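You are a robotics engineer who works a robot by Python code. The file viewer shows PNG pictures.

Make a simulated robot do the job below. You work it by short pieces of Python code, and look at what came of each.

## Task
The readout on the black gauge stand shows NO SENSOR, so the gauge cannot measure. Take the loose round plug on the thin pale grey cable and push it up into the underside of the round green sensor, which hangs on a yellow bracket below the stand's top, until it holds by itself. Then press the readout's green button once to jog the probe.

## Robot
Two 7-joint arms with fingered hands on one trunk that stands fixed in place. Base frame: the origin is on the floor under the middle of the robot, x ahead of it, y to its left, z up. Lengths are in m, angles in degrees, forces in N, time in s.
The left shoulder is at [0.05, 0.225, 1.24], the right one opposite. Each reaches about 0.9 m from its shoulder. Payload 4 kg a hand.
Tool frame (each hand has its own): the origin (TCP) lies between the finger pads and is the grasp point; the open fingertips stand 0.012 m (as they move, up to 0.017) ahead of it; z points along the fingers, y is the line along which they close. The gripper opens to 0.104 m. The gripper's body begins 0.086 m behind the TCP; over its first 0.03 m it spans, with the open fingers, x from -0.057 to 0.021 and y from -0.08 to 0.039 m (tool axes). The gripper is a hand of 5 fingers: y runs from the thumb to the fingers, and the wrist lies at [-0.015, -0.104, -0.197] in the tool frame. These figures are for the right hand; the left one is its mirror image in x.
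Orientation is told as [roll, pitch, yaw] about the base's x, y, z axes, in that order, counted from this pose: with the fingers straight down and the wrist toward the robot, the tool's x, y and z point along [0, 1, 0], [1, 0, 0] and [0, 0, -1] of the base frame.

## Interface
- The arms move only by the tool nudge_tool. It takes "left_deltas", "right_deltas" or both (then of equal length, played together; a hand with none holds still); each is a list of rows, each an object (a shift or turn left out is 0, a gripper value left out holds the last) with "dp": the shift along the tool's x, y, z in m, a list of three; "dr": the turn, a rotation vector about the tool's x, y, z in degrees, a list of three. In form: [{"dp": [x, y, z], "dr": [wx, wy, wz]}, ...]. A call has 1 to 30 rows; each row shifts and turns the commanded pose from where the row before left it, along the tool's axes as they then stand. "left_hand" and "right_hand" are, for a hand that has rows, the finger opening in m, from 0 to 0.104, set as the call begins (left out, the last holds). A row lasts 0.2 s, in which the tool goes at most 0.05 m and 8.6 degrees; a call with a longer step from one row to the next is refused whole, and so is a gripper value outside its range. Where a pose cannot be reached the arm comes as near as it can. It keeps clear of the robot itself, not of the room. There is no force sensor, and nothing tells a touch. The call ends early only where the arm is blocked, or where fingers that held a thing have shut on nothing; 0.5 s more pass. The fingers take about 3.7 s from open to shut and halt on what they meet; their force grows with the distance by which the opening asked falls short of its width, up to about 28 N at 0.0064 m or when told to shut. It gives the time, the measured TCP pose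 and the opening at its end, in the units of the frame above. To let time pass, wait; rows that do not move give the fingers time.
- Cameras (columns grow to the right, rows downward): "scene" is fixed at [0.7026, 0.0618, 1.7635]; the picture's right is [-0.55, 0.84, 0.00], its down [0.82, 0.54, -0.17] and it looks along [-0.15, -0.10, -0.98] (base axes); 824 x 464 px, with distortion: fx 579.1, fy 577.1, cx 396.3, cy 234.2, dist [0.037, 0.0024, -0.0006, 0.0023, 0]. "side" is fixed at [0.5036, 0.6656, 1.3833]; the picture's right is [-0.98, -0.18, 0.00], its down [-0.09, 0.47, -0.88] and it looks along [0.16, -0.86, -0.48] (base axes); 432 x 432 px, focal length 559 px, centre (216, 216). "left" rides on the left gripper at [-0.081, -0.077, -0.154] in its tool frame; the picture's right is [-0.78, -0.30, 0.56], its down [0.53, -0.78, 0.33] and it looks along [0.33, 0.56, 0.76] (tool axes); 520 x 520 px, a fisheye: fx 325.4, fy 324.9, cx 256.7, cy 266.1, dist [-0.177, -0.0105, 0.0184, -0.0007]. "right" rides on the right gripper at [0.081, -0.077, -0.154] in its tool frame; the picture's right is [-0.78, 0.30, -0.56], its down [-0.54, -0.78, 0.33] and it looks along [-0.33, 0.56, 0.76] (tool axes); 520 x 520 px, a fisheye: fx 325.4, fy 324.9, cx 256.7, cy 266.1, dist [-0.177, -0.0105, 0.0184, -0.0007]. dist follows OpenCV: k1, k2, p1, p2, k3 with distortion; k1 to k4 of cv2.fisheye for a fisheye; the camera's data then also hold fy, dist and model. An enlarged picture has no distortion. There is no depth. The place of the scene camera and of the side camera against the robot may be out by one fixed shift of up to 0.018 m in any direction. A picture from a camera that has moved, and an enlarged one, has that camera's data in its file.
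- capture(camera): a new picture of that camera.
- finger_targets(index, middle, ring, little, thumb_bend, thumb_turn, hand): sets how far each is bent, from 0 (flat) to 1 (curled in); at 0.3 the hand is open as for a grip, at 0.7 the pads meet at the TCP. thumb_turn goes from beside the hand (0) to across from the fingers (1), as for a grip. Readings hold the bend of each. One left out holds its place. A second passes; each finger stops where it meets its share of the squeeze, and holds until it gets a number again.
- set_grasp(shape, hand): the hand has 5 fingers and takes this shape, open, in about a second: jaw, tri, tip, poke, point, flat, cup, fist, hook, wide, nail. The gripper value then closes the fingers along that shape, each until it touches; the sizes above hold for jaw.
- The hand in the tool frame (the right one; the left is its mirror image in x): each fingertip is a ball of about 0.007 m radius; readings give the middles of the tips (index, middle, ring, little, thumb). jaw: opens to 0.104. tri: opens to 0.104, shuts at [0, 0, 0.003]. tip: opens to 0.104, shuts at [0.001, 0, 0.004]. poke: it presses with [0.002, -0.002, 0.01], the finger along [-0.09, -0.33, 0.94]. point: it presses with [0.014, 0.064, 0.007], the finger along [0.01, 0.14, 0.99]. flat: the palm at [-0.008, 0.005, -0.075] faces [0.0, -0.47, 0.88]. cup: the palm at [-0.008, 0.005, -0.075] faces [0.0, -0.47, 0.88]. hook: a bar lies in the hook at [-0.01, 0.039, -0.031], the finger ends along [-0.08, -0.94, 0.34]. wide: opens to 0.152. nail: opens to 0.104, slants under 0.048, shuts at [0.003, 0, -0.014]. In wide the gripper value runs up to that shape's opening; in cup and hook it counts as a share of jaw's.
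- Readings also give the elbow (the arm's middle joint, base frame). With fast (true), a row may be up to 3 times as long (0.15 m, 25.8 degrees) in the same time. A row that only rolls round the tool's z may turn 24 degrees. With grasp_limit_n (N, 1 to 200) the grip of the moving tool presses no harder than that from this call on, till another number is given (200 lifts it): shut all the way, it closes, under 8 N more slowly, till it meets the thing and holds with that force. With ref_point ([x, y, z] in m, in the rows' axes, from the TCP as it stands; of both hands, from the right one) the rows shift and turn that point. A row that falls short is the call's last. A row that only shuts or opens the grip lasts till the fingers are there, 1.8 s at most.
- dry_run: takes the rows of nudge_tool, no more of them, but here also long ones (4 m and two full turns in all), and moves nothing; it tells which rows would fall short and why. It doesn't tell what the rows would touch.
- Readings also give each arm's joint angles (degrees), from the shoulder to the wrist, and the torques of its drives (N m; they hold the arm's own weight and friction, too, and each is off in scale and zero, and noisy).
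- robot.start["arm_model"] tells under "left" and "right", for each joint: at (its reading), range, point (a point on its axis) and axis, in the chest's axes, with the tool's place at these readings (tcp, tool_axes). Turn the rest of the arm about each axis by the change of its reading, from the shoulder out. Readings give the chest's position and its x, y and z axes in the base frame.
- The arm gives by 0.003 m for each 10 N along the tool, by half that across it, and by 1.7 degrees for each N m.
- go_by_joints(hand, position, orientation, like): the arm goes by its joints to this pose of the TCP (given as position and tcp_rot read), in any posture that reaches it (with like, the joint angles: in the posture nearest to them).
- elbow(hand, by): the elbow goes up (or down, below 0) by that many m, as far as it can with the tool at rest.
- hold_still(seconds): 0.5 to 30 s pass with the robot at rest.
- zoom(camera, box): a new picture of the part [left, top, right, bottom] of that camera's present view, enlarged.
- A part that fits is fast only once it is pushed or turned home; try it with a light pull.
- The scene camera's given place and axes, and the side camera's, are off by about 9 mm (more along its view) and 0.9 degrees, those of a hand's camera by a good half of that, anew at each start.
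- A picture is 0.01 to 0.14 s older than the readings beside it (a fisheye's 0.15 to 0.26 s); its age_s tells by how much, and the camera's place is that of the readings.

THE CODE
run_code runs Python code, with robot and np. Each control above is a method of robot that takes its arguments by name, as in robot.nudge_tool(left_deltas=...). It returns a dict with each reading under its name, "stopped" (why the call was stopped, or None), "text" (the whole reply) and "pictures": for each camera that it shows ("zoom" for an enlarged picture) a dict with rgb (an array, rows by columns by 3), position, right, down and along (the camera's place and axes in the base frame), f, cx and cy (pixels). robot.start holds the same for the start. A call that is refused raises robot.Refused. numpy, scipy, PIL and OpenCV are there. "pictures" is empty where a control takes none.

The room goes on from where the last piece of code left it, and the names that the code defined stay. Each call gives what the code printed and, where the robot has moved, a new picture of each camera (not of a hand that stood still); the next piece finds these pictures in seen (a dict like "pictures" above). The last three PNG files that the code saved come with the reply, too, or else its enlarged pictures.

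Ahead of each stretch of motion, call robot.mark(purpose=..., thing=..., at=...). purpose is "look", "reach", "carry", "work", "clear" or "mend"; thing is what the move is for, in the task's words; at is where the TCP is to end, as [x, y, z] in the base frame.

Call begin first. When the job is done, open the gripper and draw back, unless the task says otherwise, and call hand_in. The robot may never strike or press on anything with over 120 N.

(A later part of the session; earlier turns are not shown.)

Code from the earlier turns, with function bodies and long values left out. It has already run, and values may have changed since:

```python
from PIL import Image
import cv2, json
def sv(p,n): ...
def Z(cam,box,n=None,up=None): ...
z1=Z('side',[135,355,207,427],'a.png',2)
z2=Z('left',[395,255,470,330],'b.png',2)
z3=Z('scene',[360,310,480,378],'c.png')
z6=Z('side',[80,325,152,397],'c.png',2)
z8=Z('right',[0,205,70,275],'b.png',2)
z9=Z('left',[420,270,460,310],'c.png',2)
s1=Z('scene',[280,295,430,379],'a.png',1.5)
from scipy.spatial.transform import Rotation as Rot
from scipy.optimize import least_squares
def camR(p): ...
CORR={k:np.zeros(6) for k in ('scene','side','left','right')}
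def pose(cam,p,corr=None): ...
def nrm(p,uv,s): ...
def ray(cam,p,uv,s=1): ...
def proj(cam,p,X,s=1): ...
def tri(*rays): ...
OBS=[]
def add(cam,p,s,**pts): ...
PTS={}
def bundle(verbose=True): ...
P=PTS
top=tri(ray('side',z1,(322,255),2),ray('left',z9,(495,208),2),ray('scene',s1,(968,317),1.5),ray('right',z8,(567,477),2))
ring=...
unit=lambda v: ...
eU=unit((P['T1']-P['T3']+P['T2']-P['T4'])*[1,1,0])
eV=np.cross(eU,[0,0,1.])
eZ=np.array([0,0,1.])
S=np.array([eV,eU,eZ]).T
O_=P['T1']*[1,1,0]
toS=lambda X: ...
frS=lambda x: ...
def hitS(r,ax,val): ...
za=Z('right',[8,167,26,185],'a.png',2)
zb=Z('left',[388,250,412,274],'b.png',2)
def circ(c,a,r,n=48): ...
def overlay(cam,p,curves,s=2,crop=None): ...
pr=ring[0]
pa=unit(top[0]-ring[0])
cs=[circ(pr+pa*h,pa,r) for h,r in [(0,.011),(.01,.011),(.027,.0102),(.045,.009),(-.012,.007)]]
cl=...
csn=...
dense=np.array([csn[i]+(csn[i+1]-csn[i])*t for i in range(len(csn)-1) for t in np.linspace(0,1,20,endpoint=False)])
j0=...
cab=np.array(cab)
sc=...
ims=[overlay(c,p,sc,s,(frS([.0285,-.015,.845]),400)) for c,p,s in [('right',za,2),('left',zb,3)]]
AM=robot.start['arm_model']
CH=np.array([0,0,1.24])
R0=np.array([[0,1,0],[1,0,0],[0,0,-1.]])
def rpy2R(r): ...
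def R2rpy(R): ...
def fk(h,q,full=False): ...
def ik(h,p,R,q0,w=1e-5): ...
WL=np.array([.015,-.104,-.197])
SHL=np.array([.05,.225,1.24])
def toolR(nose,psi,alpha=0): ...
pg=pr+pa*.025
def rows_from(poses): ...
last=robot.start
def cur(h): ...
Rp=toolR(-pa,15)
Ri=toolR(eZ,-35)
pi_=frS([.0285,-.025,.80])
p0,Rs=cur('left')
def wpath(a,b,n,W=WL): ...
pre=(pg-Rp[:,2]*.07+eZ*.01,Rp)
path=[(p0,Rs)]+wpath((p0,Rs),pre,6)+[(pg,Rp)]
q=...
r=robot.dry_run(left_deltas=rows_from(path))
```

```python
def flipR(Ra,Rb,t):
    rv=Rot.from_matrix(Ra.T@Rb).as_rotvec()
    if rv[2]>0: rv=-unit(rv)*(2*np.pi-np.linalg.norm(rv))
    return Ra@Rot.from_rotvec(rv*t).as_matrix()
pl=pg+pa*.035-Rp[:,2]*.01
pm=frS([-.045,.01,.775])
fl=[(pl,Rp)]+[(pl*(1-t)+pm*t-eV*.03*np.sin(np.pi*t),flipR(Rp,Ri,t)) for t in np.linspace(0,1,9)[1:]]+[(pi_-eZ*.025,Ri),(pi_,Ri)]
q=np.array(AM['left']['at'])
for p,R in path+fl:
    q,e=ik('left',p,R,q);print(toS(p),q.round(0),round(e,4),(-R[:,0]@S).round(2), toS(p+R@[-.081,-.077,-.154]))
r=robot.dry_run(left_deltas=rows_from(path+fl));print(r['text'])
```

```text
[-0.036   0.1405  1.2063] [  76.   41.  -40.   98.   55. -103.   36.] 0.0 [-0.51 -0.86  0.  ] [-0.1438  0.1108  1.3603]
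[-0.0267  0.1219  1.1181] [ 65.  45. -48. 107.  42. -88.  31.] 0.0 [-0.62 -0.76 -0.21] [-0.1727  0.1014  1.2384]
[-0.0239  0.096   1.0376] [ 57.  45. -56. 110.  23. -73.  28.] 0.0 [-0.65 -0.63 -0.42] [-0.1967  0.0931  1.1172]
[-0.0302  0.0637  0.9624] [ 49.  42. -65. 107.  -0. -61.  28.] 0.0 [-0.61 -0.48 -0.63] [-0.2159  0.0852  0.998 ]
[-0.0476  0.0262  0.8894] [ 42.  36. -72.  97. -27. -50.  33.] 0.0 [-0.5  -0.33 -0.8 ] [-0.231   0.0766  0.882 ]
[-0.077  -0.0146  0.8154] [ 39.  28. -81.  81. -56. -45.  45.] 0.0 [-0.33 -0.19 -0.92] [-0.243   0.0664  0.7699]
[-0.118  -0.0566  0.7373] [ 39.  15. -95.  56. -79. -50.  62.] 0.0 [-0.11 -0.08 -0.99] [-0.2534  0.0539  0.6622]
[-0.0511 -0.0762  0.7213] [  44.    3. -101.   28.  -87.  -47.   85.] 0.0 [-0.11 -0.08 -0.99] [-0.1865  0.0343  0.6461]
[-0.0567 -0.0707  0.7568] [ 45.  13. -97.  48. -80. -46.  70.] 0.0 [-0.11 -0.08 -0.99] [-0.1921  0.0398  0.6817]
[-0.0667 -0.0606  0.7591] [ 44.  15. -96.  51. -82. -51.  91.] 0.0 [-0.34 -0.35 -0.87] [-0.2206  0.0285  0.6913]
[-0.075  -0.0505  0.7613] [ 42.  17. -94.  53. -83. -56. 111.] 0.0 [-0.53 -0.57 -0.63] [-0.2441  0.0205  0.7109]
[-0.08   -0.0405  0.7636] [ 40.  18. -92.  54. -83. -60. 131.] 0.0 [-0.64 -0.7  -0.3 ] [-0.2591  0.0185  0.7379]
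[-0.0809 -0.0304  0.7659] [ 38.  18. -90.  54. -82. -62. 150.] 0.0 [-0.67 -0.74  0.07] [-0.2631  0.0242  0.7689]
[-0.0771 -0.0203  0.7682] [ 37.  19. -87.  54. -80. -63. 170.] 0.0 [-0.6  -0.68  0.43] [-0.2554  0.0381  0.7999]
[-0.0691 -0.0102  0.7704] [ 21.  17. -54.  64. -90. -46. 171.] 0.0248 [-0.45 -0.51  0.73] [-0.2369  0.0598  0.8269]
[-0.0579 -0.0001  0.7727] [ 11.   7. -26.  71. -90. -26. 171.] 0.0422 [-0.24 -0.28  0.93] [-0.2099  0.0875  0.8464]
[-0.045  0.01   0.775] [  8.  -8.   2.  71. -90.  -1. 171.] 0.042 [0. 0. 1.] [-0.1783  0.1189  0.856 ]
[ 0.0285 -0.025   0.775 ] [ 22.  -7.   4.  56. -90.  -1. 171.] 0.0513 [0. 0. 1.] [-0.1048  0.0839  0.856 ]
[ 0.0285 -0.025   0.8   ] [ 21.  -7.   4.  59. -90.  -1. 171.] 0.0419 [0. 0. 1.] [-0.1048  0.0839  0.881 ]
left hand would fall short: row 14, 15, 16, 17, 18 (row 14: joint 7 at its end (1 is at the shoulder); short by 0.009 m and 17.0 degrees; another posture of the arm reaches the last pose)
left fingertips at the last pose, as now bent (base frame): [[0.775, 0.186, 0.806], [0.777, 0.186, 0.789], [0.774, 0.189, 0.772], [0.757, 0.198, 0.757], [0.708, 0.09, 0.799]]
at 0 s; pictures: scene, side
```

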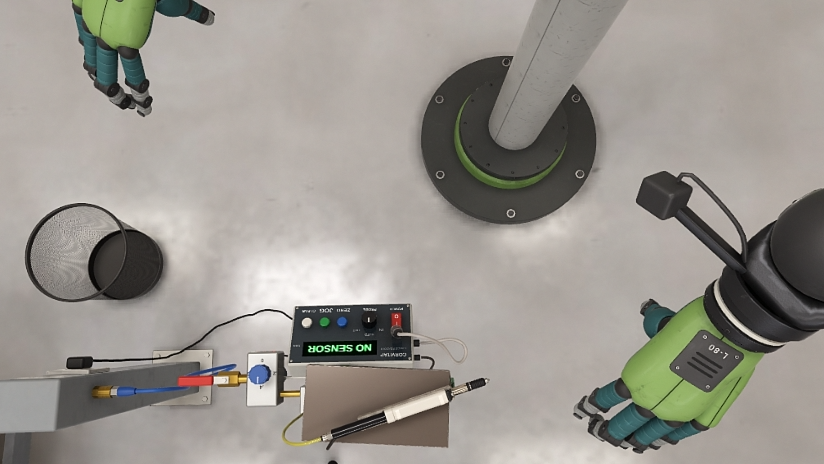

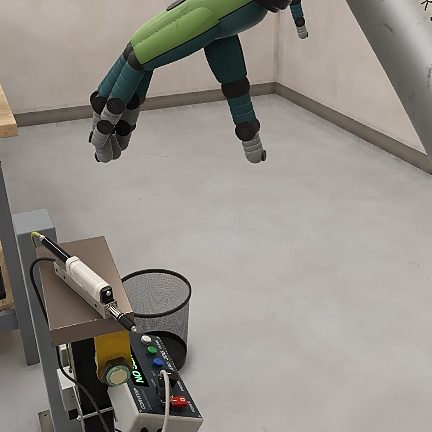

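```python
qs=np.array(AM['left']['at'])
HP=np.array([[0,0,.012],[-.006,.06,.003],[.043,.057,-.019],[0,-.06,0],[-.081,-.077,-.154],[.058,.04,-.09],[-.024,.06,-.09],WL])
def boxd(x,lo,hi): return np.linalg.norm(np.maximum(0,np.maximum(np.array(lo)-x,x-np.array(hi))),axis=-1)
def clear(p,R,pts=HP):
    x=toS(p+pts@R.T)
    return dict(top=boxd(x,[0,-.2,.83],[.1,.056,.99]).min().round(3),ro=boxd(x,[-.11,-.275,.6],[.03,-.045,.716]).min().round(3),cab=np.linalg.norm(x[:,None]-toS(cab)[None],axis=2).min().round(3))
pre=(pg-Rp[:,2]*.10+eZ*.02,Rp)
for like in ([39,15,-95,56,101,50,-118],[30,10,-60,60,70,40,-118],[20,0,-30,60,50,30,-118]):
    qe,e=ik('left',*pre,np.array(like,float));print(qe.round(1),e)
    for t in np.linspace(0,1,11):
        p,R,J=fk('left',qs+(qe-qs)*t,True);print('  ',p,R[:,2].round(2),J[3],{k:float(v) for k,v in clear(p,R).items()})
    q=qe
    for p,R in [(pg,Rp)]+fl[::2]+fl[-1:]:
        q,e=ik('left',p,R,q);print('     ',q.round(0),round(e,4))
```

```text
[  37.8   17.8  -94.1   65.4  103.8   51.9 -125.8] 9.354064544599116e-07
   [0.6002 0.2485 1.2061] [ 0. -0. -1.] [0.3197 0.4431 1.1888] {'top': 0.218, 'ro': 0.509, 'cab': 0.462}
   [0.628  0.1918 1.1485] [ 0.04  0.02 -1.  ] [0.3242 0.4309 1.1668] {'top': 0.154, 'ro': 0.437, 'cab': 0.386}
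   [0.6461 0.1355 1.0917] [ 0.12 -0.02 -0.99] [0.3262 0.4185 1.1442] {'top': 0.105, 'ro': 0.369, 'cab': 0.317}
   [0.6566 0.0826 1.0382] [ 0.23 -0.1  -0.97] [0.3259 0.4058 1.1211] {'top': 0.08, 'ro': 0.311, 'cab': 0.259}
   [0.6623 0.0364 0.9889] [ 0.36 -0.19 -0.91] [0.323  0.3929 1.0979] {'top': 0.077, 'ro': 0.255, 'cab': 0.205}
   [0.6649 0.0004 0.9435] [ 0.5  -0.27 -0.82] [0.3177 0.3798 1.0749] {'top': 0.09, 'ro': 0.202, 'cab': 0.156}
   [ 0.6651 -0.0222  0.9008] [ 0.64 -0.3  -0.7 ] [0.31   0.3666 1.0522] {'top': 0.098, 'ro': 0.157, 'cab': 0.121}
   [ 0.6618 -0.0298  0.8595] [ 0.79 -0.25 -0.57] [0.3    0.3533 1.0303] {'top': 0.102, 'ro': 0.116, 'cab': 0.09}
   [ 0.6523 -0.022   0.8194] [ 0.9  -0.12 -0.42] [0.2876 0.3399 1.0092] {'top': 0.111, 'ro': 0.08, 'cab': 0.067}
   [ 0.6332 -0.0006  0.7819] [ 0.96  0.06 -0.26] [0.2732 0.3265 0.9894] {'top': 0.13, 'ro': 0.05, 'cab': 0.067}
   [0.6022 0.0308 0.7499] [ 0.96  0.25 -0.09] [0.2568 0.3131 0.9709] {'top': 0.156, 'ro': 0.041, 'cab': 0.089}
      [  44.    3. -102.   28.   94.   47.  -95.] 0.0
      [  46.   13.  -98.   48.  101.   46. -110.] 0.0
      [ 43.  17. -95.  53.  97.  56. -69.] 0.0
      [ 39.  18. -90.  54.  98.  62. -30.] 0.0
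      [ 35.  19. -84.  54. 102.  62.   9.] 0.0
      [ 34.  20. -78.  55. 108.  55.  45.] 0.0
      [ 42.  13. -79.  38. 106.  47.  54.] 0.0
      [ 42.  13. -79.  38. 106.  47.  54.] 0.0
[  19.9   13.8  -60.    65.4   75.1   33.2 -125.6] 1.4599536266048204e-06
   [0.6002 0.2485 1.2061] [ 0. -0. -1.] [0.3197 0.4431 1.1888] {'top': 0.218, 'ro': 0.509, 'cab': 0.462}
   [0.6313 0.2053 1.1512] [ 0.05  0.02 -1.  ] [0.3229 0.4296 1.1588] {'top': 0.156, 'ro': 0.442, 'cab': 0.393}
   [0.6554 0.1621 1.0963] [ 0.14  0.   -0.99] [0.3221 0.4157 1.128 ] {'top': 0.1, 'ro': 0.377, 'cab': 0.326}
   [0.6731 0.1204 1.0429] [ 0.27 -0.04 -0.96] [0.3172 0.4014 1.097 ] {'top': 0.056, 'ro': 0.317, 'cab': 0.265}
   [0.6847 0.0822 0.9924] [ 0.41 -0.11 -0.91] [0.3081 0.3866 1.0663] {'top': 0.046, 'ro': 0.264, 'cab': 0.212}
   [0.6906 0.0501 0.9454] [ 0.55 -0.16 -0.82] [0.2951 0.3715 1.0366] {'top': 0.043, 'ro': 0.208, 'cab': 0.155}
   [0.6904 0.0265 0.9015] [ 0.7  -0.18 -0.69] [0.2781 0.3561 1.0083] {'top': 0.054, 'ro': 0.161, 'cab': 0.108}
   [0.6832 0.0128 0.8602] [ 0.82 -0.15 -0.55] [0.2575 0.3404 0.982 ] {'top': 0.063, 'ro': 0.121, 'cab': 0.071}
   [0.6674 0.0097 0.821 ] [ 0.92 -0.05 -0.4 ] [0.2334 0.3244 0.9582] {'top': 0.083, 'ro': 0.085, 'cab': 0.044}
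   [0.6409 0.0164 0.7839] [ 0.97  0.09 -0.24] [0.2064 0.3083 0.9374] {'top': 0.116, 'ro': 0.057, 'cab': 0.055}
   [0.6022 0.0308 0.7499] [ 0.96  0.25 -0.09] [0.1767 0.2919 0.92  ] {'top': 0.156, 'ro': 0.041, 'cab': 0.089}
      [ 37.   3. -73.  28.  64.  40. -93.] 0.0
      [  33.   11.  -65.   48.   70.   33. -108.] 0.0
      [ 30.  15. -67.  53.  72.  44. -67.] 0.0
      [ 28.  16. -66.  54.  77.  51. -29.] 0.0
      [ 26.  16. -62.  54.  84.  52.   8.] 0.0
      [ 25.  17. -58.  55.  92.  46.  43.] 0.0
      [ 37.  11. -60.  38.  89.  41.  52.] 0.0
      [ 37.  11. -60.  38.  89.  41.  52.] 0.0
[  11.6    7.1  -41.1   65.4   48.    23.3 -114.2] 6.850494313024636e-07
   [0.6002 0.2485 1.2061] [ 0. -0. -1.] [0.3197 0.4431 1.1888] {'top': 0.218, 'ro': 0.509, 'cab': 0.462}
   [0.6356 0.2112 1.155 ] [ 0.06  0.02 -1.  ] [0.3238 0.4267 1.1545] {'top': 0.159, 'ro': 0.447, 'cab': 0.397}
   [0.6647 0.1746 1.1024] [ 0.16  0.01 -0.99] [0.3225 0.4095 1.1192] {'top': 0.102, 'ro': 0.385, 'cab': 0.334}
   [0.687  0.1396 1.0496] [ 0.29 -0.01 -0.96] [0.3159 0.3917 1.0836] {'top': 0.05, 'ro': 0.325, 'cab': 0.274}
   [0.7022 0.1074 0.9978] [ 0.43 -0.04 -0.9 ] [0.3037 0.3734 1.0488] {'top': 0.017, 'ro': 0.271, 'cab': 0.22}
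   [0.7097 0.0793 0.948 ] [ 0.57 -0.07 -0.82] [0.2863 0.3545 1.0157] {'top': 0.014, 'ro': 0.215, 'cab': 0.164}
   [0.7087 0.0568 0.901 ] [ 0.71 -0.07 -0.7 ] [0.2638 0.3352 0.9849] {'top': 0.029, 'ro': 0.164, 'cab': 0.112}
   [0.6983 0.0408 0.8571] [ 0.83 -0.04 -0.56] [0.2368 0.3156 0.9575] {'top': 0.041, 'ro': 0.12, 'cab': 0.068}
   [0.6777 0.0315 0.8169] [ 0.91  0.03 -0.41] [0.2058 0.2956 0.934 ] {'top': 0.069, 'ro': 0.084, 'cab': 0.035}
   [0.6458 0.0286 0.7809] [ 0.96  0.13 -0.25] [0.1715 0.2753 0.915 ] {'top': 0.11, 'ro': 0.059, 'cab': 0.048}
   [0.6022 0.0308 0.7499] [ 0.96  0.25 -0.09] [0.1347 0.2549 0.9011] {'top': 0.156, 'ro': 0.041, 'cab': 0.089}
      [ 33.   1. -53.  28.  41.  36. -88.] 0.0
      [ 26.   6. -46.  48.  43.  26. -98.] 0.0
      [ 24.  11. -49.  53.  51.  36. -61.] 0.0
      [ 21.  12. -49.  54.  60.  44. -25.] 0.0
      [ 20.  12. -47.  54.  69.  45.  10.] 0.0
      [ 20.  13. -44.  55.  79.  39.  44.] 0.0
      [ 33.   9. -47.  38.  77.  36.  53.] 0.0
      [ 33.   9. -47.  38.  77.  36.  53.] 0.0
at 0 s; pictures: none, as the robot has not moved
```

```python
pL=robot.start['pictures']['left']
pT,RT=cur('left')
def vis(p,R,X): return proj('left',pL,pT+((np.atleast_2d(X)-p)@R)@RT.T,2)
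im=cv2.resize(pL['rgb'],None,fx=2,fy=2).copy()
sock=frS([.0285,-.025,.825])
for i,(b,u,sy) in enumerate([(0,0,0),(.04,0,0),(.07,.01,0),(.1,.02,0),(.1,.02,-.03),(.1,.05,-.03),(.12,.08,0),(.1,.1,-.03)]):
    p=pg-Rp[:,2]*b+eZ*u+Rp[:,1]*sy
    for X,c in((sock,(255,0,0)),(pr,(0,0,255))):
        uv=vis(p,Rp,X)[0].astype(int);cv2.circle(im,tuple(uv),4,c,-1);cv2.putText(im,str(i),tuple(uv+5),0,.6,c,2)
Image.fromarray(im).save('a.png')
```

```text
at 0 s; pictures: a.png
```

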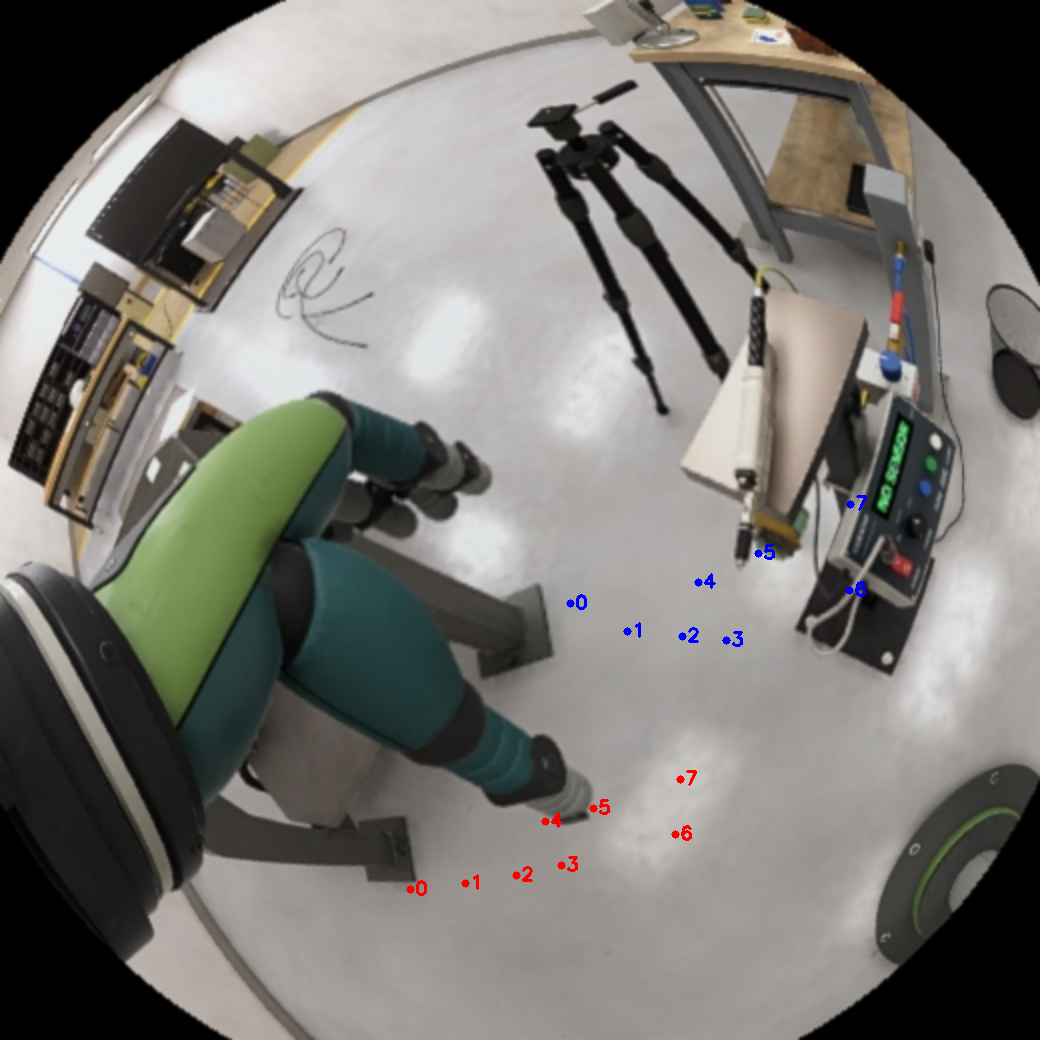

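```python
pre=(pg-Rp[:,2]*.11+eZ*.022,Rp)
qe,e=ik('left',*pre,np.array([39,15,-97,60,104,52,-122.]));print(qe,e)
print(min(clear(*fk('left',qs+(qe-qs)*t))['top'] for t in np.linspace(0,1,21)))
def show(r,h='left'):
    print('t',r['time'],'stopped',r['stopped'])
    for k in('position','tcp_rot','opening','bend','fingertips','joint angles','joint torques'): print(k,r[h+'_'+k])
robot.mark(purpose='reach',thing='loose round plug',at=[float(x) for x in pg])
last=robot.set_grasp(shape='tri',hand='left')
last=robot.go_by_joints(hand='left',position=[float(x) for x in pre[0]],orientation=[float(x) for x in R2rpy(Rp)],like=[float(x) for x in qe])
print(last['text']);print(pre[0],R2rpy(Rp))
```

```text
[  38.4239   18.4548  -96.1918   67.7466  105.9955   53.8294 -127.4236] 6.885705508780595e-07
0.086
time: 4.8
left_position: [0.5906, 0.0278, 0.7531]
left_tcp_rot: [85.1, -6.0, -75.3]
left_opening: 0.102
left_shape: tri
left_bend: [0.31, 0.3, 0.95, 0.96, 0.3, 0.97]
left_fingertips: [[-0.0079, 0.0577, 0.0034], [0.0096, 0.0595, 0.0032], [0.0245, -0.0069, -0.0544], [0.0354, -0.0078, -0.0619], [-0.0006, -0.0602, 0.0022]]
left_joint angles: [36.0, 18.6, -91.8, 67.7, 102.6, 51.3, -128.0]
left_joint torques: [12.16, -0.3, 5.64, 4.88, -0.68, 0.85, -0.05]
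left_elbow: [0.246, 0.3144, 0.9641]
right_position: [0.5879, -0.2913, 1.2044]
right_tcp_rot: [0.1, 0.0, 0.0]
right_opening: 0.1038
right_shape: jaw
right_bend: [0.3, 0.3, 0.3, 0.3, 0.3, 0.97]
right_fingertips: [[0.0059, 0.0584, 0.0029], [-0.0114, 0.0595, 0.0042], [-0.0278, 0.0592, -0.0002], [-0.0436, 0.0569, -0.0192], [0.0001, -0.0586, 0.0017]]
right_joint angles: [84.4, 53.3, -54.5, 99.8, 66.3, -93.2, 38.2]
right_joint torques: [15.49, 0.09, 6.86, 0.54, -0.53, 0.6, 0.02]
right_elbow: [0.2729, -0.4968, 1.2322]
chest position: [-0.0003, -0.0007, 1.2401]
chest axes: [[1.0, 0.0, 0.0], [0.0, 1.0, 0.0], [0.0, 0.0, 1.0]]
[0.5925 0.0284 0.7527] [ 85.0406  -6.046  -75.    ]
at 5 s; pictures: scene, left, side
```

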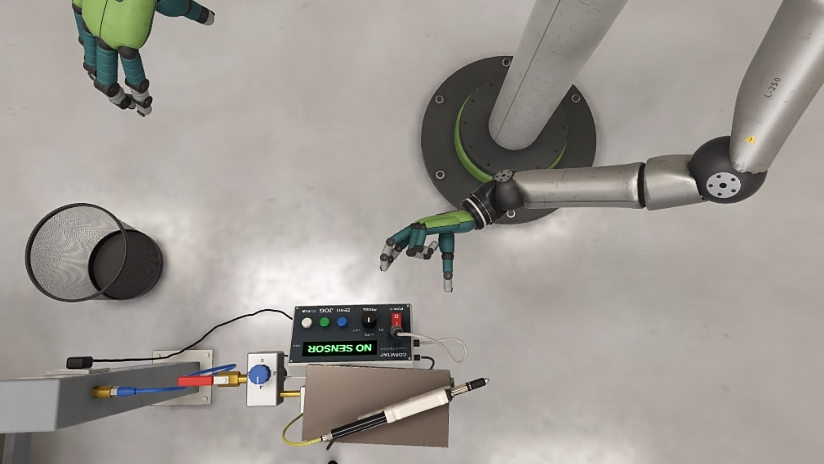

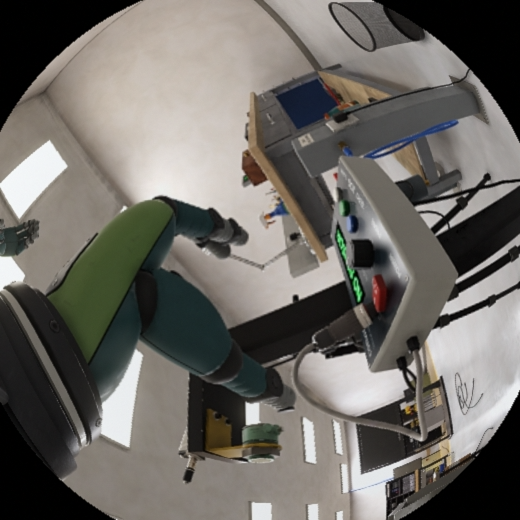

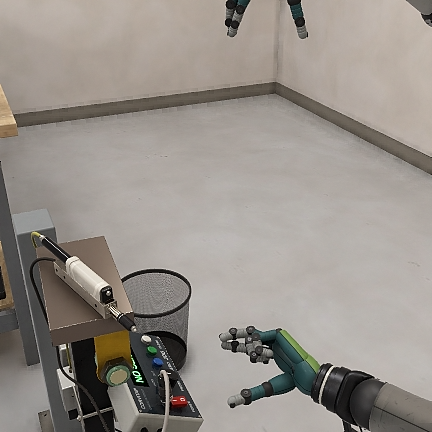

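```python
m1=Z('left',[305,285,390,370],'a.png',2)
m2=Z('left',[235,410,295,470],'b.png',2)
m3=Z('left',[260,150,490,380],'c.png',2)
for z in (m1,m2,m3): print({a:(b if a!='rgb' else b.shape) for a,b in z.items()})
```

```text
{'position': array([0.4191, 0.0565, 0.6755]), 'right': array([ 0.4213,  0.3268, -0.846 ]), 'down': array([0.1545, 0.8934, 0.422 ]), 'along': array([ 0.8937, -0.3086,  0.3258]), 'f': 1566.2, 'cx': -235.9, 'cy': -81.2, 'age_s': 0.239, 'rgb': (520, 520, 3)}
{'position': array([0.4191, 0.0565, 0.6755]), 'right': array([ 0.4213,  0.3268, -0.846 ]), 'down': array([0.1545, 0.8934, 0.422 ]), 'along': array([ 0.8937, -0.3086,  0.3258]), 'f': 1572.8, 'cx': 206.1, 'cy': -780.6, 'age_s': 0.239, 'rgb': (520, 520, 3)}
{'position': array([0.4191, 0.0565, 0.6755]), 'right': array([ 0.4213,  0.3268, -0.846 ]), 'down': array([0.1545, 0.8934, 0.422 ]), 'along': array([ 0.8937, -0.3086,  0.3258]), 'f': 421.2, 'cx': -4.5, 'cy': 263.1, 'age_s': 0.239, 'rgb': (520, 520, 3)}
at 5 s; pictures: a.png, b.png, c.png
```

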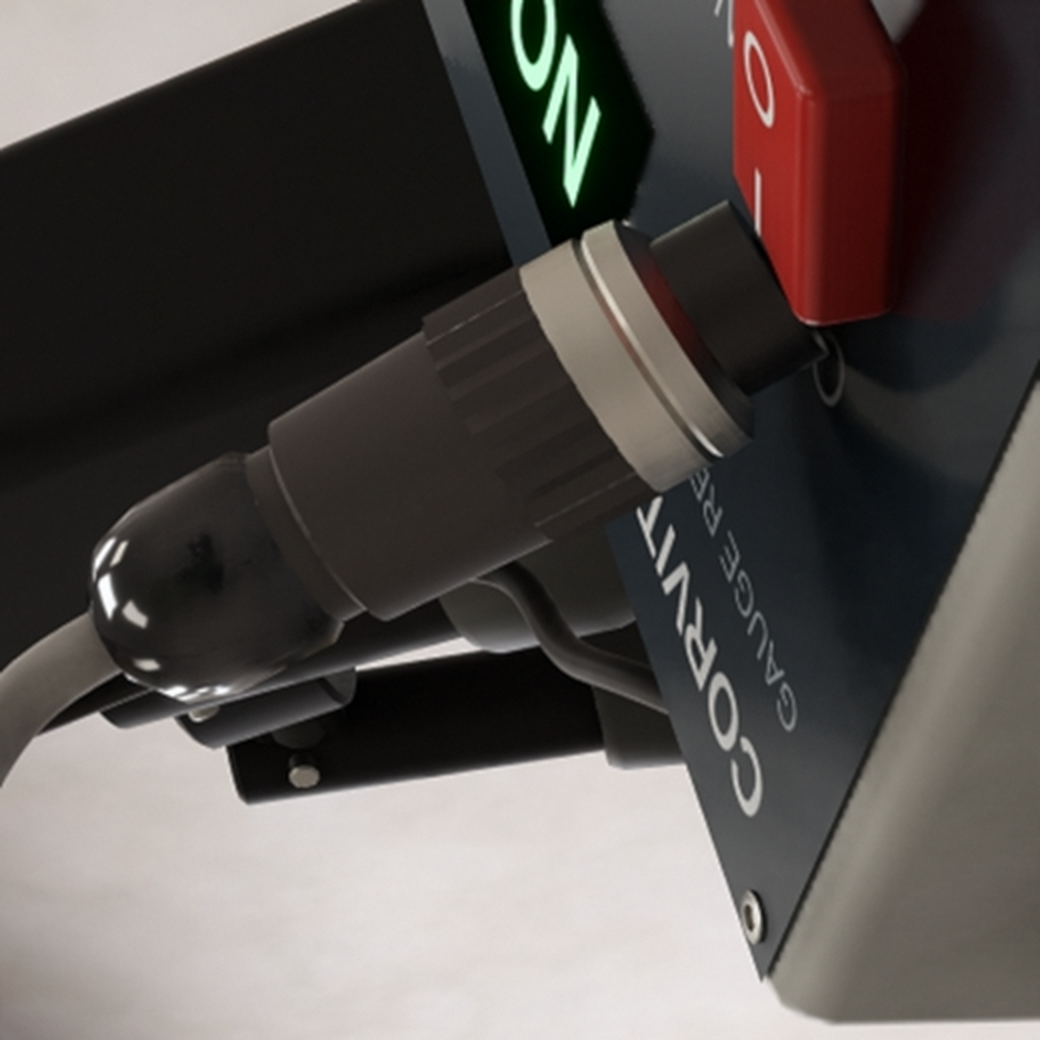

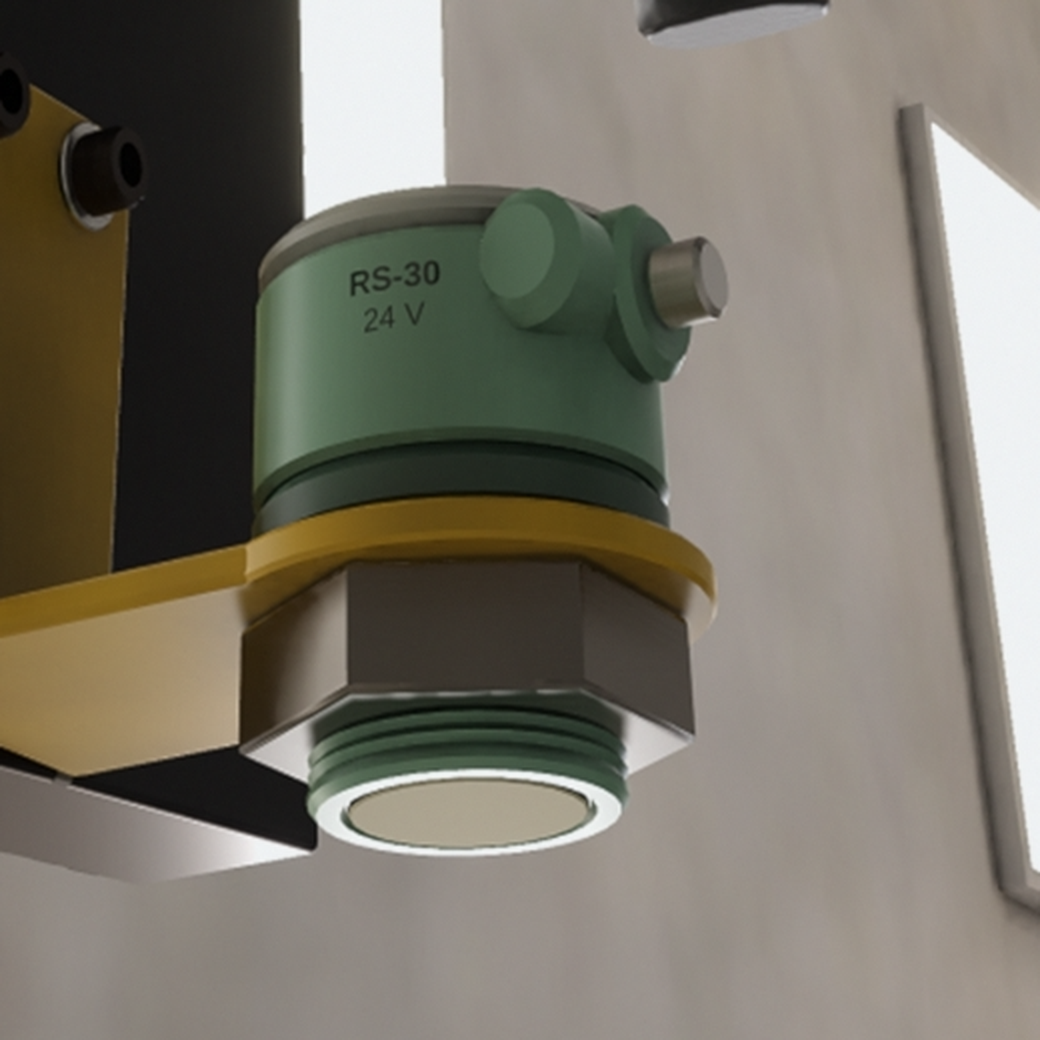

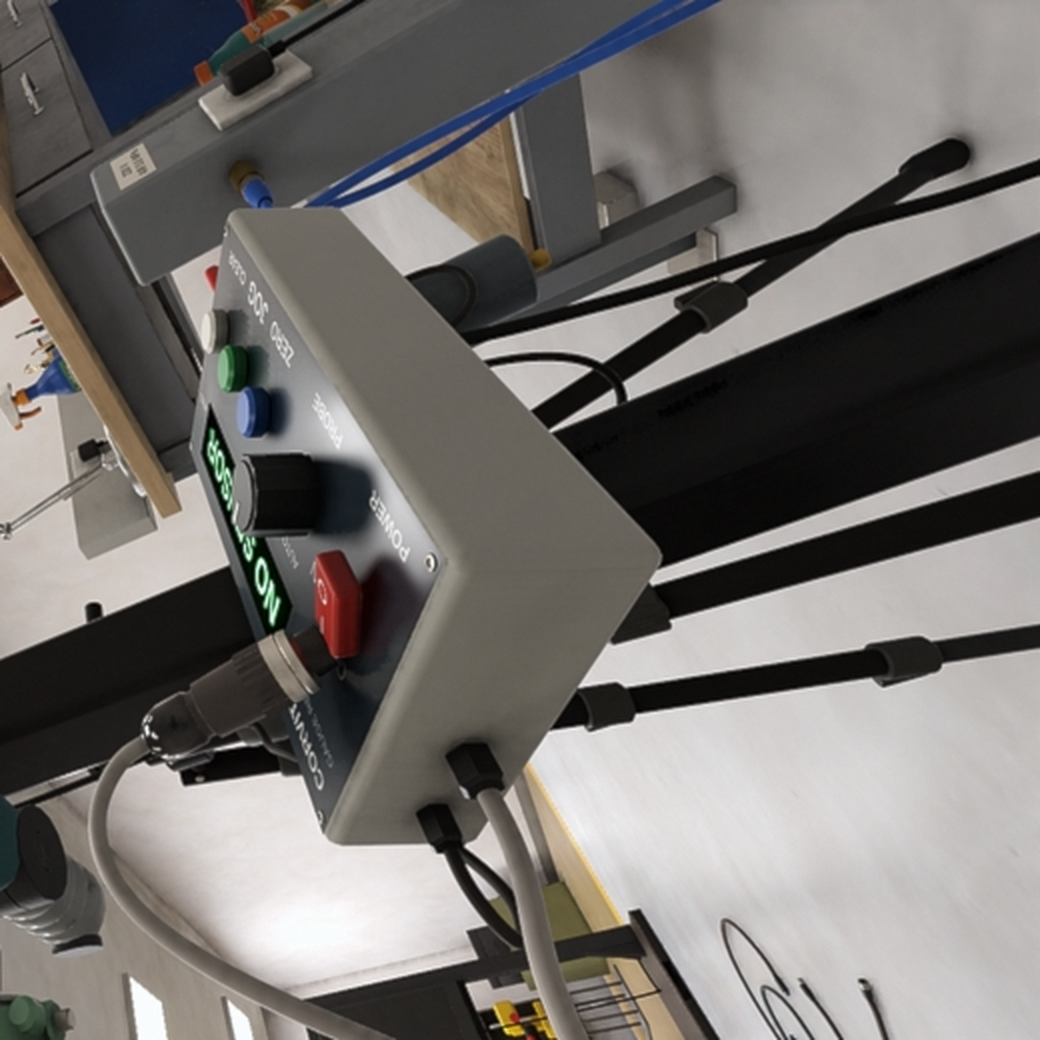

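```python
add('left',m1,2,A=(752,916),O=(758,78),DB=(654,133))
add('left',m3,2,B=(431,563),Bl=(247,412),G=(227,368),W=(208,331))
add('left',m2,2,FC=(468,813),N1=(241,750),N2=(349,693),N3=(582,691),N4=(694,738))
add('side',z6,2,FC=(465,622),N1=(537,433),N2=(645,531),N3=(562,692),N4=(372,746),N0=(340,487))
add('left',zb,2,N0=(183,611),N1=(347,668),N2=(455,743),FC=(276,717))
add('right',za,2,N2=(35,318),N3=(100,523))
bundle()
m4=Z('left',[165,360,295,490],'a.png',2)
m5=Z('left',[262,415,292,445],'b.png',2)
d2=Z('side',[205,315,305,415],'c.png',2)
```

```text
scene [ 2.5971 -4.2295  4.2455] [-0.0625 -0.4539 -0.3116]
side [8.7464 1.6216 0.4206] [-0.4018 -0.2317  0.0376]
left [ 6.1763  1.6789 -9.6434] [-0.1291 -0.3801 -0.2159]
right [ 0.9478 -2.4249  1.0974] [-0.0388  0.0034 -0.2611]
shift [-0.0061 -0.0007 -0.0018]
A [0.7208 0.0975 0.7082] [2.4 2.  1.7]
B [0.6417 0.0421 0.6496] [2.4 2.1 1.9]
Bl [ 0.7348 -0.0432  0.6738] [2.4 2.2 1.9]
C [ 0.7621 -0.1312  0.6494] [2.5 2.4 2.2]
D [ 0.8416 -0.0765  0.7056] [2.5 2.3 2.5]
DA [0.7489 0.0449 0.7012] [2.4 2.1 2.2]
DB [0.7276 0.0307 0.688 ] [2.4 2.1 1.7]
DC [ 0.804  -0.0797  0.6878] [2.5 2.3 2.6]
DD [ 0.8252 -0.0652  0.6997] [2.5 2.3 2.5]
F1 [0.6804 0.0551 0.0056] [ 3.7  3.3 10.8]
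FC [0.7152 0.1738 0.856 ] [2.3 1.9 1.7]
G [ 0.7536 -0.0703  0.6733] [2.4 2.3 2. ]
Km [ 0.7053 -0.0026  0.6897] [2.4 2.1 2.3]
N0 [0.727  0.1747 0.8733] [2.3 1.9 1.8]
N1 [0.7092 0.163  0.8744] [2.3 2.  1.7]
N2 [0.7009 0.1576 0.8559] [2.3 1.9 1.7]
N3 [0.7088 0.1646 0.8371] [2.3 1.9 1.6]
N4 [0.7269 0.1757 0.837 ] [2.3 1.9 1.7]
O [0.6715 0.0357 0.6757] [2.4 2.1 1.8]
PT [0.6795 0.1947 0.9524] [2.2 1.9 2.1]
T1 [0.6998 0.1444 0.938 ] [2.2 1.9 1.7]
T1b [0.7005 0.1457 0.9117] [2.2 1.9 1.7]
T2 [0.7856 0.1961 0.9383] [2.3 2.  1.7]
T3 [ 0.8018 -0.0246  0.9379] [2.3 2.1 1.7]
T4 [0.8877 0.0272 0.938 ] [2.4 2.2 1.7]
W [ 0.7721 -0.0971  0.6737] [2.5 2.3 2. ]
rms 8.324820386084877 [('scene', 'A', array([3.6, 0.3])), ('right', 'A', array([-3.9, -1.7])), ('right', 'DB', array([-2.2, -0.8])), ('right', 'PT', array([-6.9, -1.7])), ('left', 'T2', array([ 2. , -1.7])), ('left', 'T4', array([ 2.4, -0.2])), ('left', 'T1', array([ 5.4, -0.4])), ('left', 'PT', array([ 2.6, -1.1])), ('side', 'T1', array([-3. ,  3.1])), ('side', 'T2', array([-1.1,  4.5])), ('side', 'PT', array([-0.1,  8.5])), ('side', 'B', array([-0.9,  2.2])), ('left', 'N3', array([-0. ,  6.2])), ('side', 'N1', array([ 0.9, -4.5])), ('left', 'N1', array([-4.2,  1.4])), ('left', 'N2', array([-4.4,  2.7])), ('left', 'FC', array([-4.4,  3.5])), ('right', 'N2', array([  1. , 110.6])), ('right', 'N3', array([14.4, -0.3]))]
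at 5 s; pictures: a.png, b.png, c.png
```

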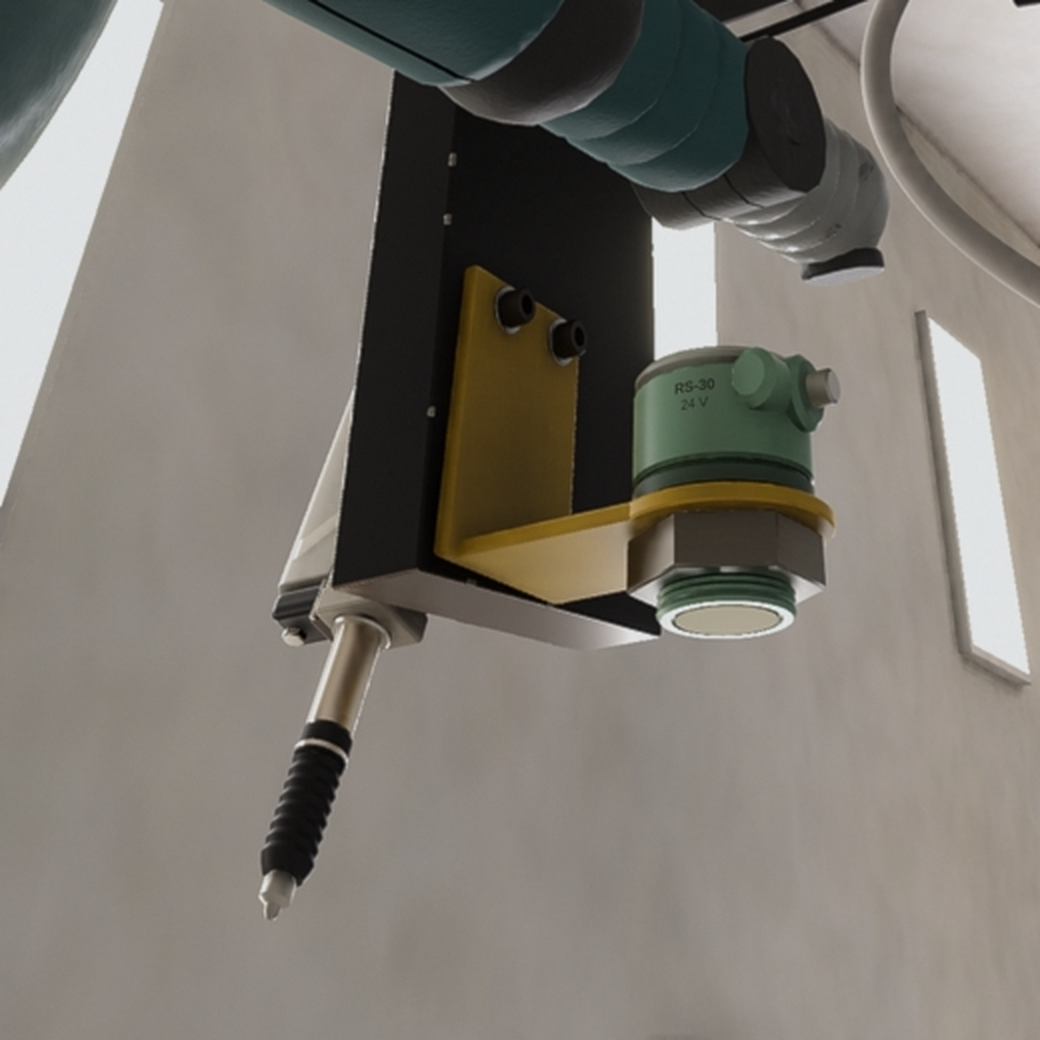

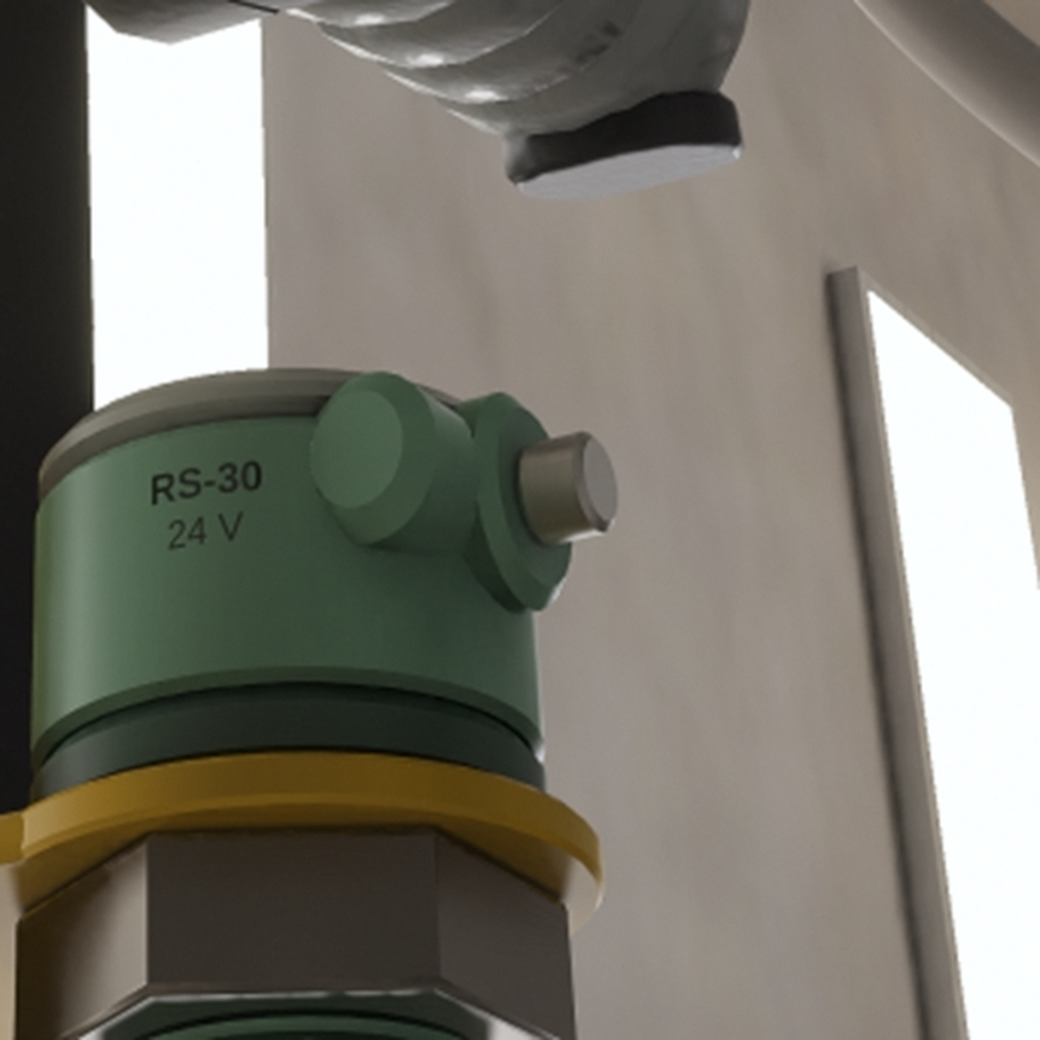

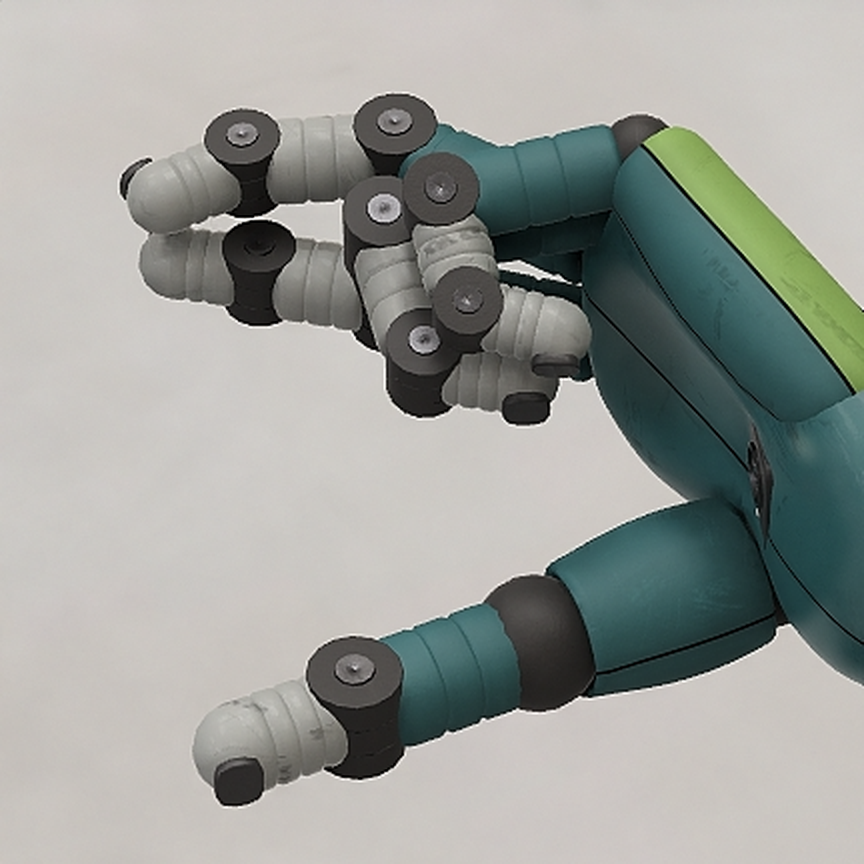

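```python
OBS[:]=[o for o in OBS if not(o[0]=='right' and o[3] in('N2','N3'))]
add('right',za,2,N1=(35,318),N2=(100,523))
add('left',m4,2,T1=(333,586),T1b=(417,569),PT=(272,917))
PP={}
def pkey(cam,p): return (cam,)+tuple(np.round(p['position'],4)) if cam in('left','right') else None
def pose(cam,p):
    c=CORR[cam]+PP.get(pkey(cam,p),0); R=camR(p)
    return R@Rot.from_rotvec(c[3:]).as_matrix(), np.array(p['position'])+R@c[:3]
KN={}
pT,RT=cur('left');ft=pT+np.array(last['left_fingertips'])@RT.T
KN.update(f1i=ft[0],f1m=ft[1],f1t=ft[4])
add('side',d2,2,f1i=(174,263),f1m=(163,198),f1t=(236,745))
def bundle(verbose=True,only=None):
    names=sorted({o[3] for o in OBS if sum(1 for q in OBS if q[3]==o[3])>1}|set(KN))
    cams=list(CORR)
    for n in names:
        if n not in PTS:
            if n in KN: PTS[n]=KN[n];continue
            rs=[]
            for cam,p,x,k,sg in OBS:
                if k==n:
                    R,t=pose(cam,p);d=R@np.r_[x,1];rs.append((t,d/np.linalg.norm(d)))
            PTS[n]=tri(*rs)[0]
    obs=[o for o in OBS if o[3] in names]
    keys=sorted({pkey(o[0],o[1]) for o in obs}-{None})
    Rs=np.array([camR(o[1]) for o in obs]);ts=np.array([o[1]['position'] for o in obs]);xs=np.array([o[2] for o in obs]);sg=np.array([o[4] for o in obs])
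    ci=[cams.index(o[0]) for o in obs];ki=[keys.index(pkey(o[0],o[1])) if pkey(o[0],o[1]) else -1 for o in obs];ni=[names.index(o[3]) for o in obs]
    n0=27+6*len(keys);RF={c:camR(robot.start['pictures'][c]) for c in cams}
    def f(v):
        C=v[:24].reshape(4,6);sh=v[24:27];K=np.vstack([v[27:n0].reshape(-1,6),np.zeros(6)]);X=v[n0:].reshape(-1,3)
        c=C[ci]+K[ki];R=Rs@Rot.from_rotvec(c[:,3:]).as_matrix();t=ts+np.einsum('nij,nj->ni',Rs,c[:,:3])
        q=np.einsum('ni,nij->nj',X[ni]-t,R);r=[((q[:,:2]/q[:,2:]-xs)/sg[:,None]).ravel()]
        for i,cn in enumerate(cams):
            if cn in('scene','side'): r+=[(C[i,:3]-RF[cn].T@sh)/np.array([.005,.005,.008]),C[i,3:]/np.radians(.55)]
            else: r+=[C[i,:3]/.003,C[i,3:]/np.radians(.3)]
        r+=[sh/.009,(K[:-1,:3]/.0005).ravel(),(K[:-1,3:]/np.radians(.1)).ravel()]
        zs=np.array([X[names.index(n)][2] for n in('T1','T2','T3','T4')]); r+=[(zs-zs.mean())/.0004]
        r+=[(X[names.index(n)]-KN[n])/.001 for n in KN]
        return np.concatenate(r)
    v0=np.r_[np.concatenate([CORR[c] for c in cams]),np.zeros(3),np.concatenate([PP.get(k,np.zeros(6)) for k in keys]),np.concatenate([PTS[n] for n in names])]
    s=least_squares(f,v0,loss='soft_l1',f_scale=2,x_scale=0.01)
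    for i,c in enumerate(cams): CORR[c]=s.x[6*i:6*i+6]
    for i,k in enumerate(keys): PP[k]=s.x[27+6*i:33+6*i]
    for i,n in enumerate(names): PTS[n]=s.x[n0+3*i:n0+3+3*i]
    if verbose:
        cov=np.linalg.inv(s.jac.T@s.jac); sd=np.sqrt(np.diag(cov))
        for c in cams: print(c,CORR[c][:3]*1000,np.degrees(CORR[c][3:]))
        for k in keys: print(k[0],PP[k][:3]*1000,np.degrees(PP[k][3:]))
        for i,n in enumerate(names):
            if only is None or n in only: print(n,PTS[n],(sd[n0+3*i:n0+3+3*i]*1000).round(1),(PTS[n]-KN[n])*1000 if n in KN else '')
        r=s.fun[:2*len(obs)].reshape(-1,2)
        print('rms',np.sqrt((r**2).mean()),[(o[0],o[3],e.round(1)) for o,e in zip(obs,r) if np.abs(e).max()>2])
bundle()
```

```text
scene [11.5657 -2.2827 -1.2846] [ 0.2343 -0.7802 -0.4141]
side [10.6408  7.8997 -7.2286] [ 0.188 -0.174 -0.118]
left [ 1.2986  6.1771 -8.2658] [-0.0074  0.0319 -0.5899]
right [ 1.7397 -2.8751 -8.5876] [-0.003   0.1484 -0.4313]
left [-0.4548 -0.0412  0.2962] [ 0.0118 -0.0187 -0.3764]
left [ 0.5029  0.1629 -0.4614] [-0.0126  0.0223  0.1708]
right [ 0.0465 -0.0722 -0.1379] [-0.0003  0.0161 -0.0397]
A [0.7172 0.0983 0.711 ] [0.9 1.4 1.5] 
B [0.6377 0.0431 0.6544] [0.8 1.5 1.6] 
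Bl [ 0.7311 -0.042   0.6784] [0.9 1.7 1.7] 
C [ 0.7586 -0.1303  0.655 ] [1.  1.9 1.9] 
D [ 0.8381 -0.0749  0.7106] [1.2 1.9 2.2] 
DA [0.7448 0.0463 0.7065] [1.  1.6 1.8] 
DB [0.7239 0.0319 0.6917] [0.9 1.5 1.6] 
DC [ 0.8005 -0.0782  0.693 ] [1.1 1.8 2.4] 
DD [ 0.8217 -0.0636  0.705 ] [1.1 1.8 2.3] 
F1 [0.6747 0.051  0.0223] [1.8 1.9 8.8] 
FC [0.7128 0.1746 0.8557] [1.  1.4 1.3] 
G [ 0.75   -0.069   0.6781] [1.  1.8 1.7] 
Km [ 0.7014 -0.0013  0.6946] [0.9 1.6 2. ] 
N0 [0.7241 0.1765 0.8744] [1.1 1.4 1.4] 
N1 [0.7068 0.1641 0.8739] [1.  1.4 1.3] 
N2 [0.6982 0.1584 0.8555] [1.  1.4 1.3] 
N3 [0.7067 0.1648 0.8371] [1.  1.4 1.3] 
N4 [0.7243 0.1763 0.8369] [1.  1.4 1.4] 
O [0.6676 0.037  0.68  ] [0.8 1.5 1.6] 
PT [0.6756 0.1975 0.9566] [1.1 1.4 1.3] 
T1 [0.6958 0.1478 0.9424] [1.  1.4 1.3] 
T1b [0.6956 0.148  0.9176] [1.  1.4 1.3] 
T2 [0.7817 0.1997 0.9421] [1.2 1.5 1.4] 
T3 [ 0.7987 -0.0214  0.9421] [1.1 1.8 1.3] 
T4 [0.8844 0.0308 0.9419] [1.3 1.8 1.4] 
W [ 0.7686 -0.0959  0.6787] [1.  1.8 1.7] 
f1i [ 0.6084 -0.0267  0.7498] [0.7 1.  1. ] [ 0.3973  1.1212 -1.1775]
f1m [ 0.6104 -0.0256  0.7666] [0.7 1.3 1.2] [ 1.1507  1.9261 -1.928 ]
f1t [0.5779 0.0862 0.7461] [0.7 0.8 0.8] [0.4162 0.0113 0.0452]
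rms 0.6529486644522967 [('right', 'PT', array([-3.7, -0.4])), ('side', 'PT', array([1.8, 2.2]))]
at 5 s; pictures: none, as the robot has not moved
```

```python
r=robot.capture(camera='left');print(r['text'][:400])
m1b=Z('left',[305,285,390,370])
g=lambda p:cv2.cvtColor(p['rgb'],cv2.COLOR_RGB2GRAY).astype(np.float32)
print(cv2.phaseCorrelate(g(m1),g(m1b)),m1b['position'],pT+RT@[-.081,-.077,-.154])
def setframe():
    global eU,eV,S,O_
    eU=unit((P['T1']-P['T3']+P['T2']-P['T4'])*[1,1,0]); eV=np.cross(eU,eZ);S=np.array([eV,eU,eZ]).T;O_=P['T1']*[1,1,0]
setframe()
top=tri(ray('side',z1,(322,255),2),ray('left',z9,(495,208),2),ray('scene',s1,(968,317),1.5),ray('right',z8,(567,477),2),ray('left',m1,(110,642),2))
ring=tri(ray('side',z1,(380,515),2),ray('left',z9,(570,310),2),ray('scene',s1,(956,295),1.5),ray('right',z8,(615,562),2),ray('left',m1,(672,335),2))
print(top,ring);pr=ring[0];pa=unit(top[0]-ring[0]);print(pa)
def online(r,c,a):
    t,d=r;s=np.linalg.lstsq(np.array([a,-d]).T,t-c,rcond=None)[0];return s[0],np.linalg.norm(c+a*s[0]-t-d*s[1])
for nm,a,b in [('nose',(728,201),(820,358)),('nose0',(652,241),(750,394)),('ring',(612,221),(750,438)),('kn0',(519,267),(660,491)),('kn1',(422,318),(555,540)),('body',(270,422),(382,620)),('dome',(170,482),(285,670))]:
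    print(nm,np.round(online(ray('left',m1,a,2),pr,pa),4),np.round(online(ray('left',m1,b,2),pr,pa),4))
for k in('FC','N0','N1','N2','N3','N4','A','Km','O'):print(k,toS(P[k]))
fv=toS(P['FC'])[0]
print('pin tip',hitS(ray('left',m5,(599,481),2),0,fv),'pin base',hitS(ray('left',m5,(540,495),2),0,fv),hitS(ray('left',m5,(582,432),2),0,fv),hitS(ray('left',m5,(598,534),2),0,fv))
```

```text
taken
((-0.00044221677455880126, -0.008038946195824792), 0.9696223665297604) [0.4191 0.0565 0.6755] [0.4179 0.0544 0.6779]
(array([0.6929, 0.0586, 0.7491]), [0.82, 0.22, 1.12, 0.52, 1.02]) (array([0.6903, 0.0514, 0.6952]), [0.87, 0.85, 0.48, 0.74, 0.13])
[0.0479 0.1316 0.9902]
nose [-0.0097  0.0073] [-0.0091  0.0069]
nose0 [-0.0028  0.0074] [-0.0029  0.0068]
ring [-0.0009  0.0103] [-0.0011  0.0098]
kn0 [0.0076 0.0107] [0.0073 0.0103]
kn1 [0.0168 0.0108] [0.0168 0.01  ]
body [0.0328 0.0093] [0.0329 0.0094]
dome [0.0432 0.0089] [0.0425 0.0094]
FC [0.0285 0.0141 0.8557]
N0 [0.0391 0.0098 0.8744]
N1 [0.0179 0.0082 0.8739]
N2 [0.0076 0.0078 0.8555]
N3 [0.0181 0.0089 0.8371]
N4 [0.0392 0.0095 0.8369]
A [-0.0074 -0.0534  0.711 ]
Km [-0.0727 -0.1303  0.6946]
O [-0.0816 -0.0801  0.68  ]
pin tip [ 0.0285 -0.0249  0.8247] pin base [ 0.0285 -0.0249  0.8301] [ 0.0285 -0.0286  0.8257] [ 0.0285 -0.0212  0.8253]
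at 5 s; pictures: 036_zoom.png
```

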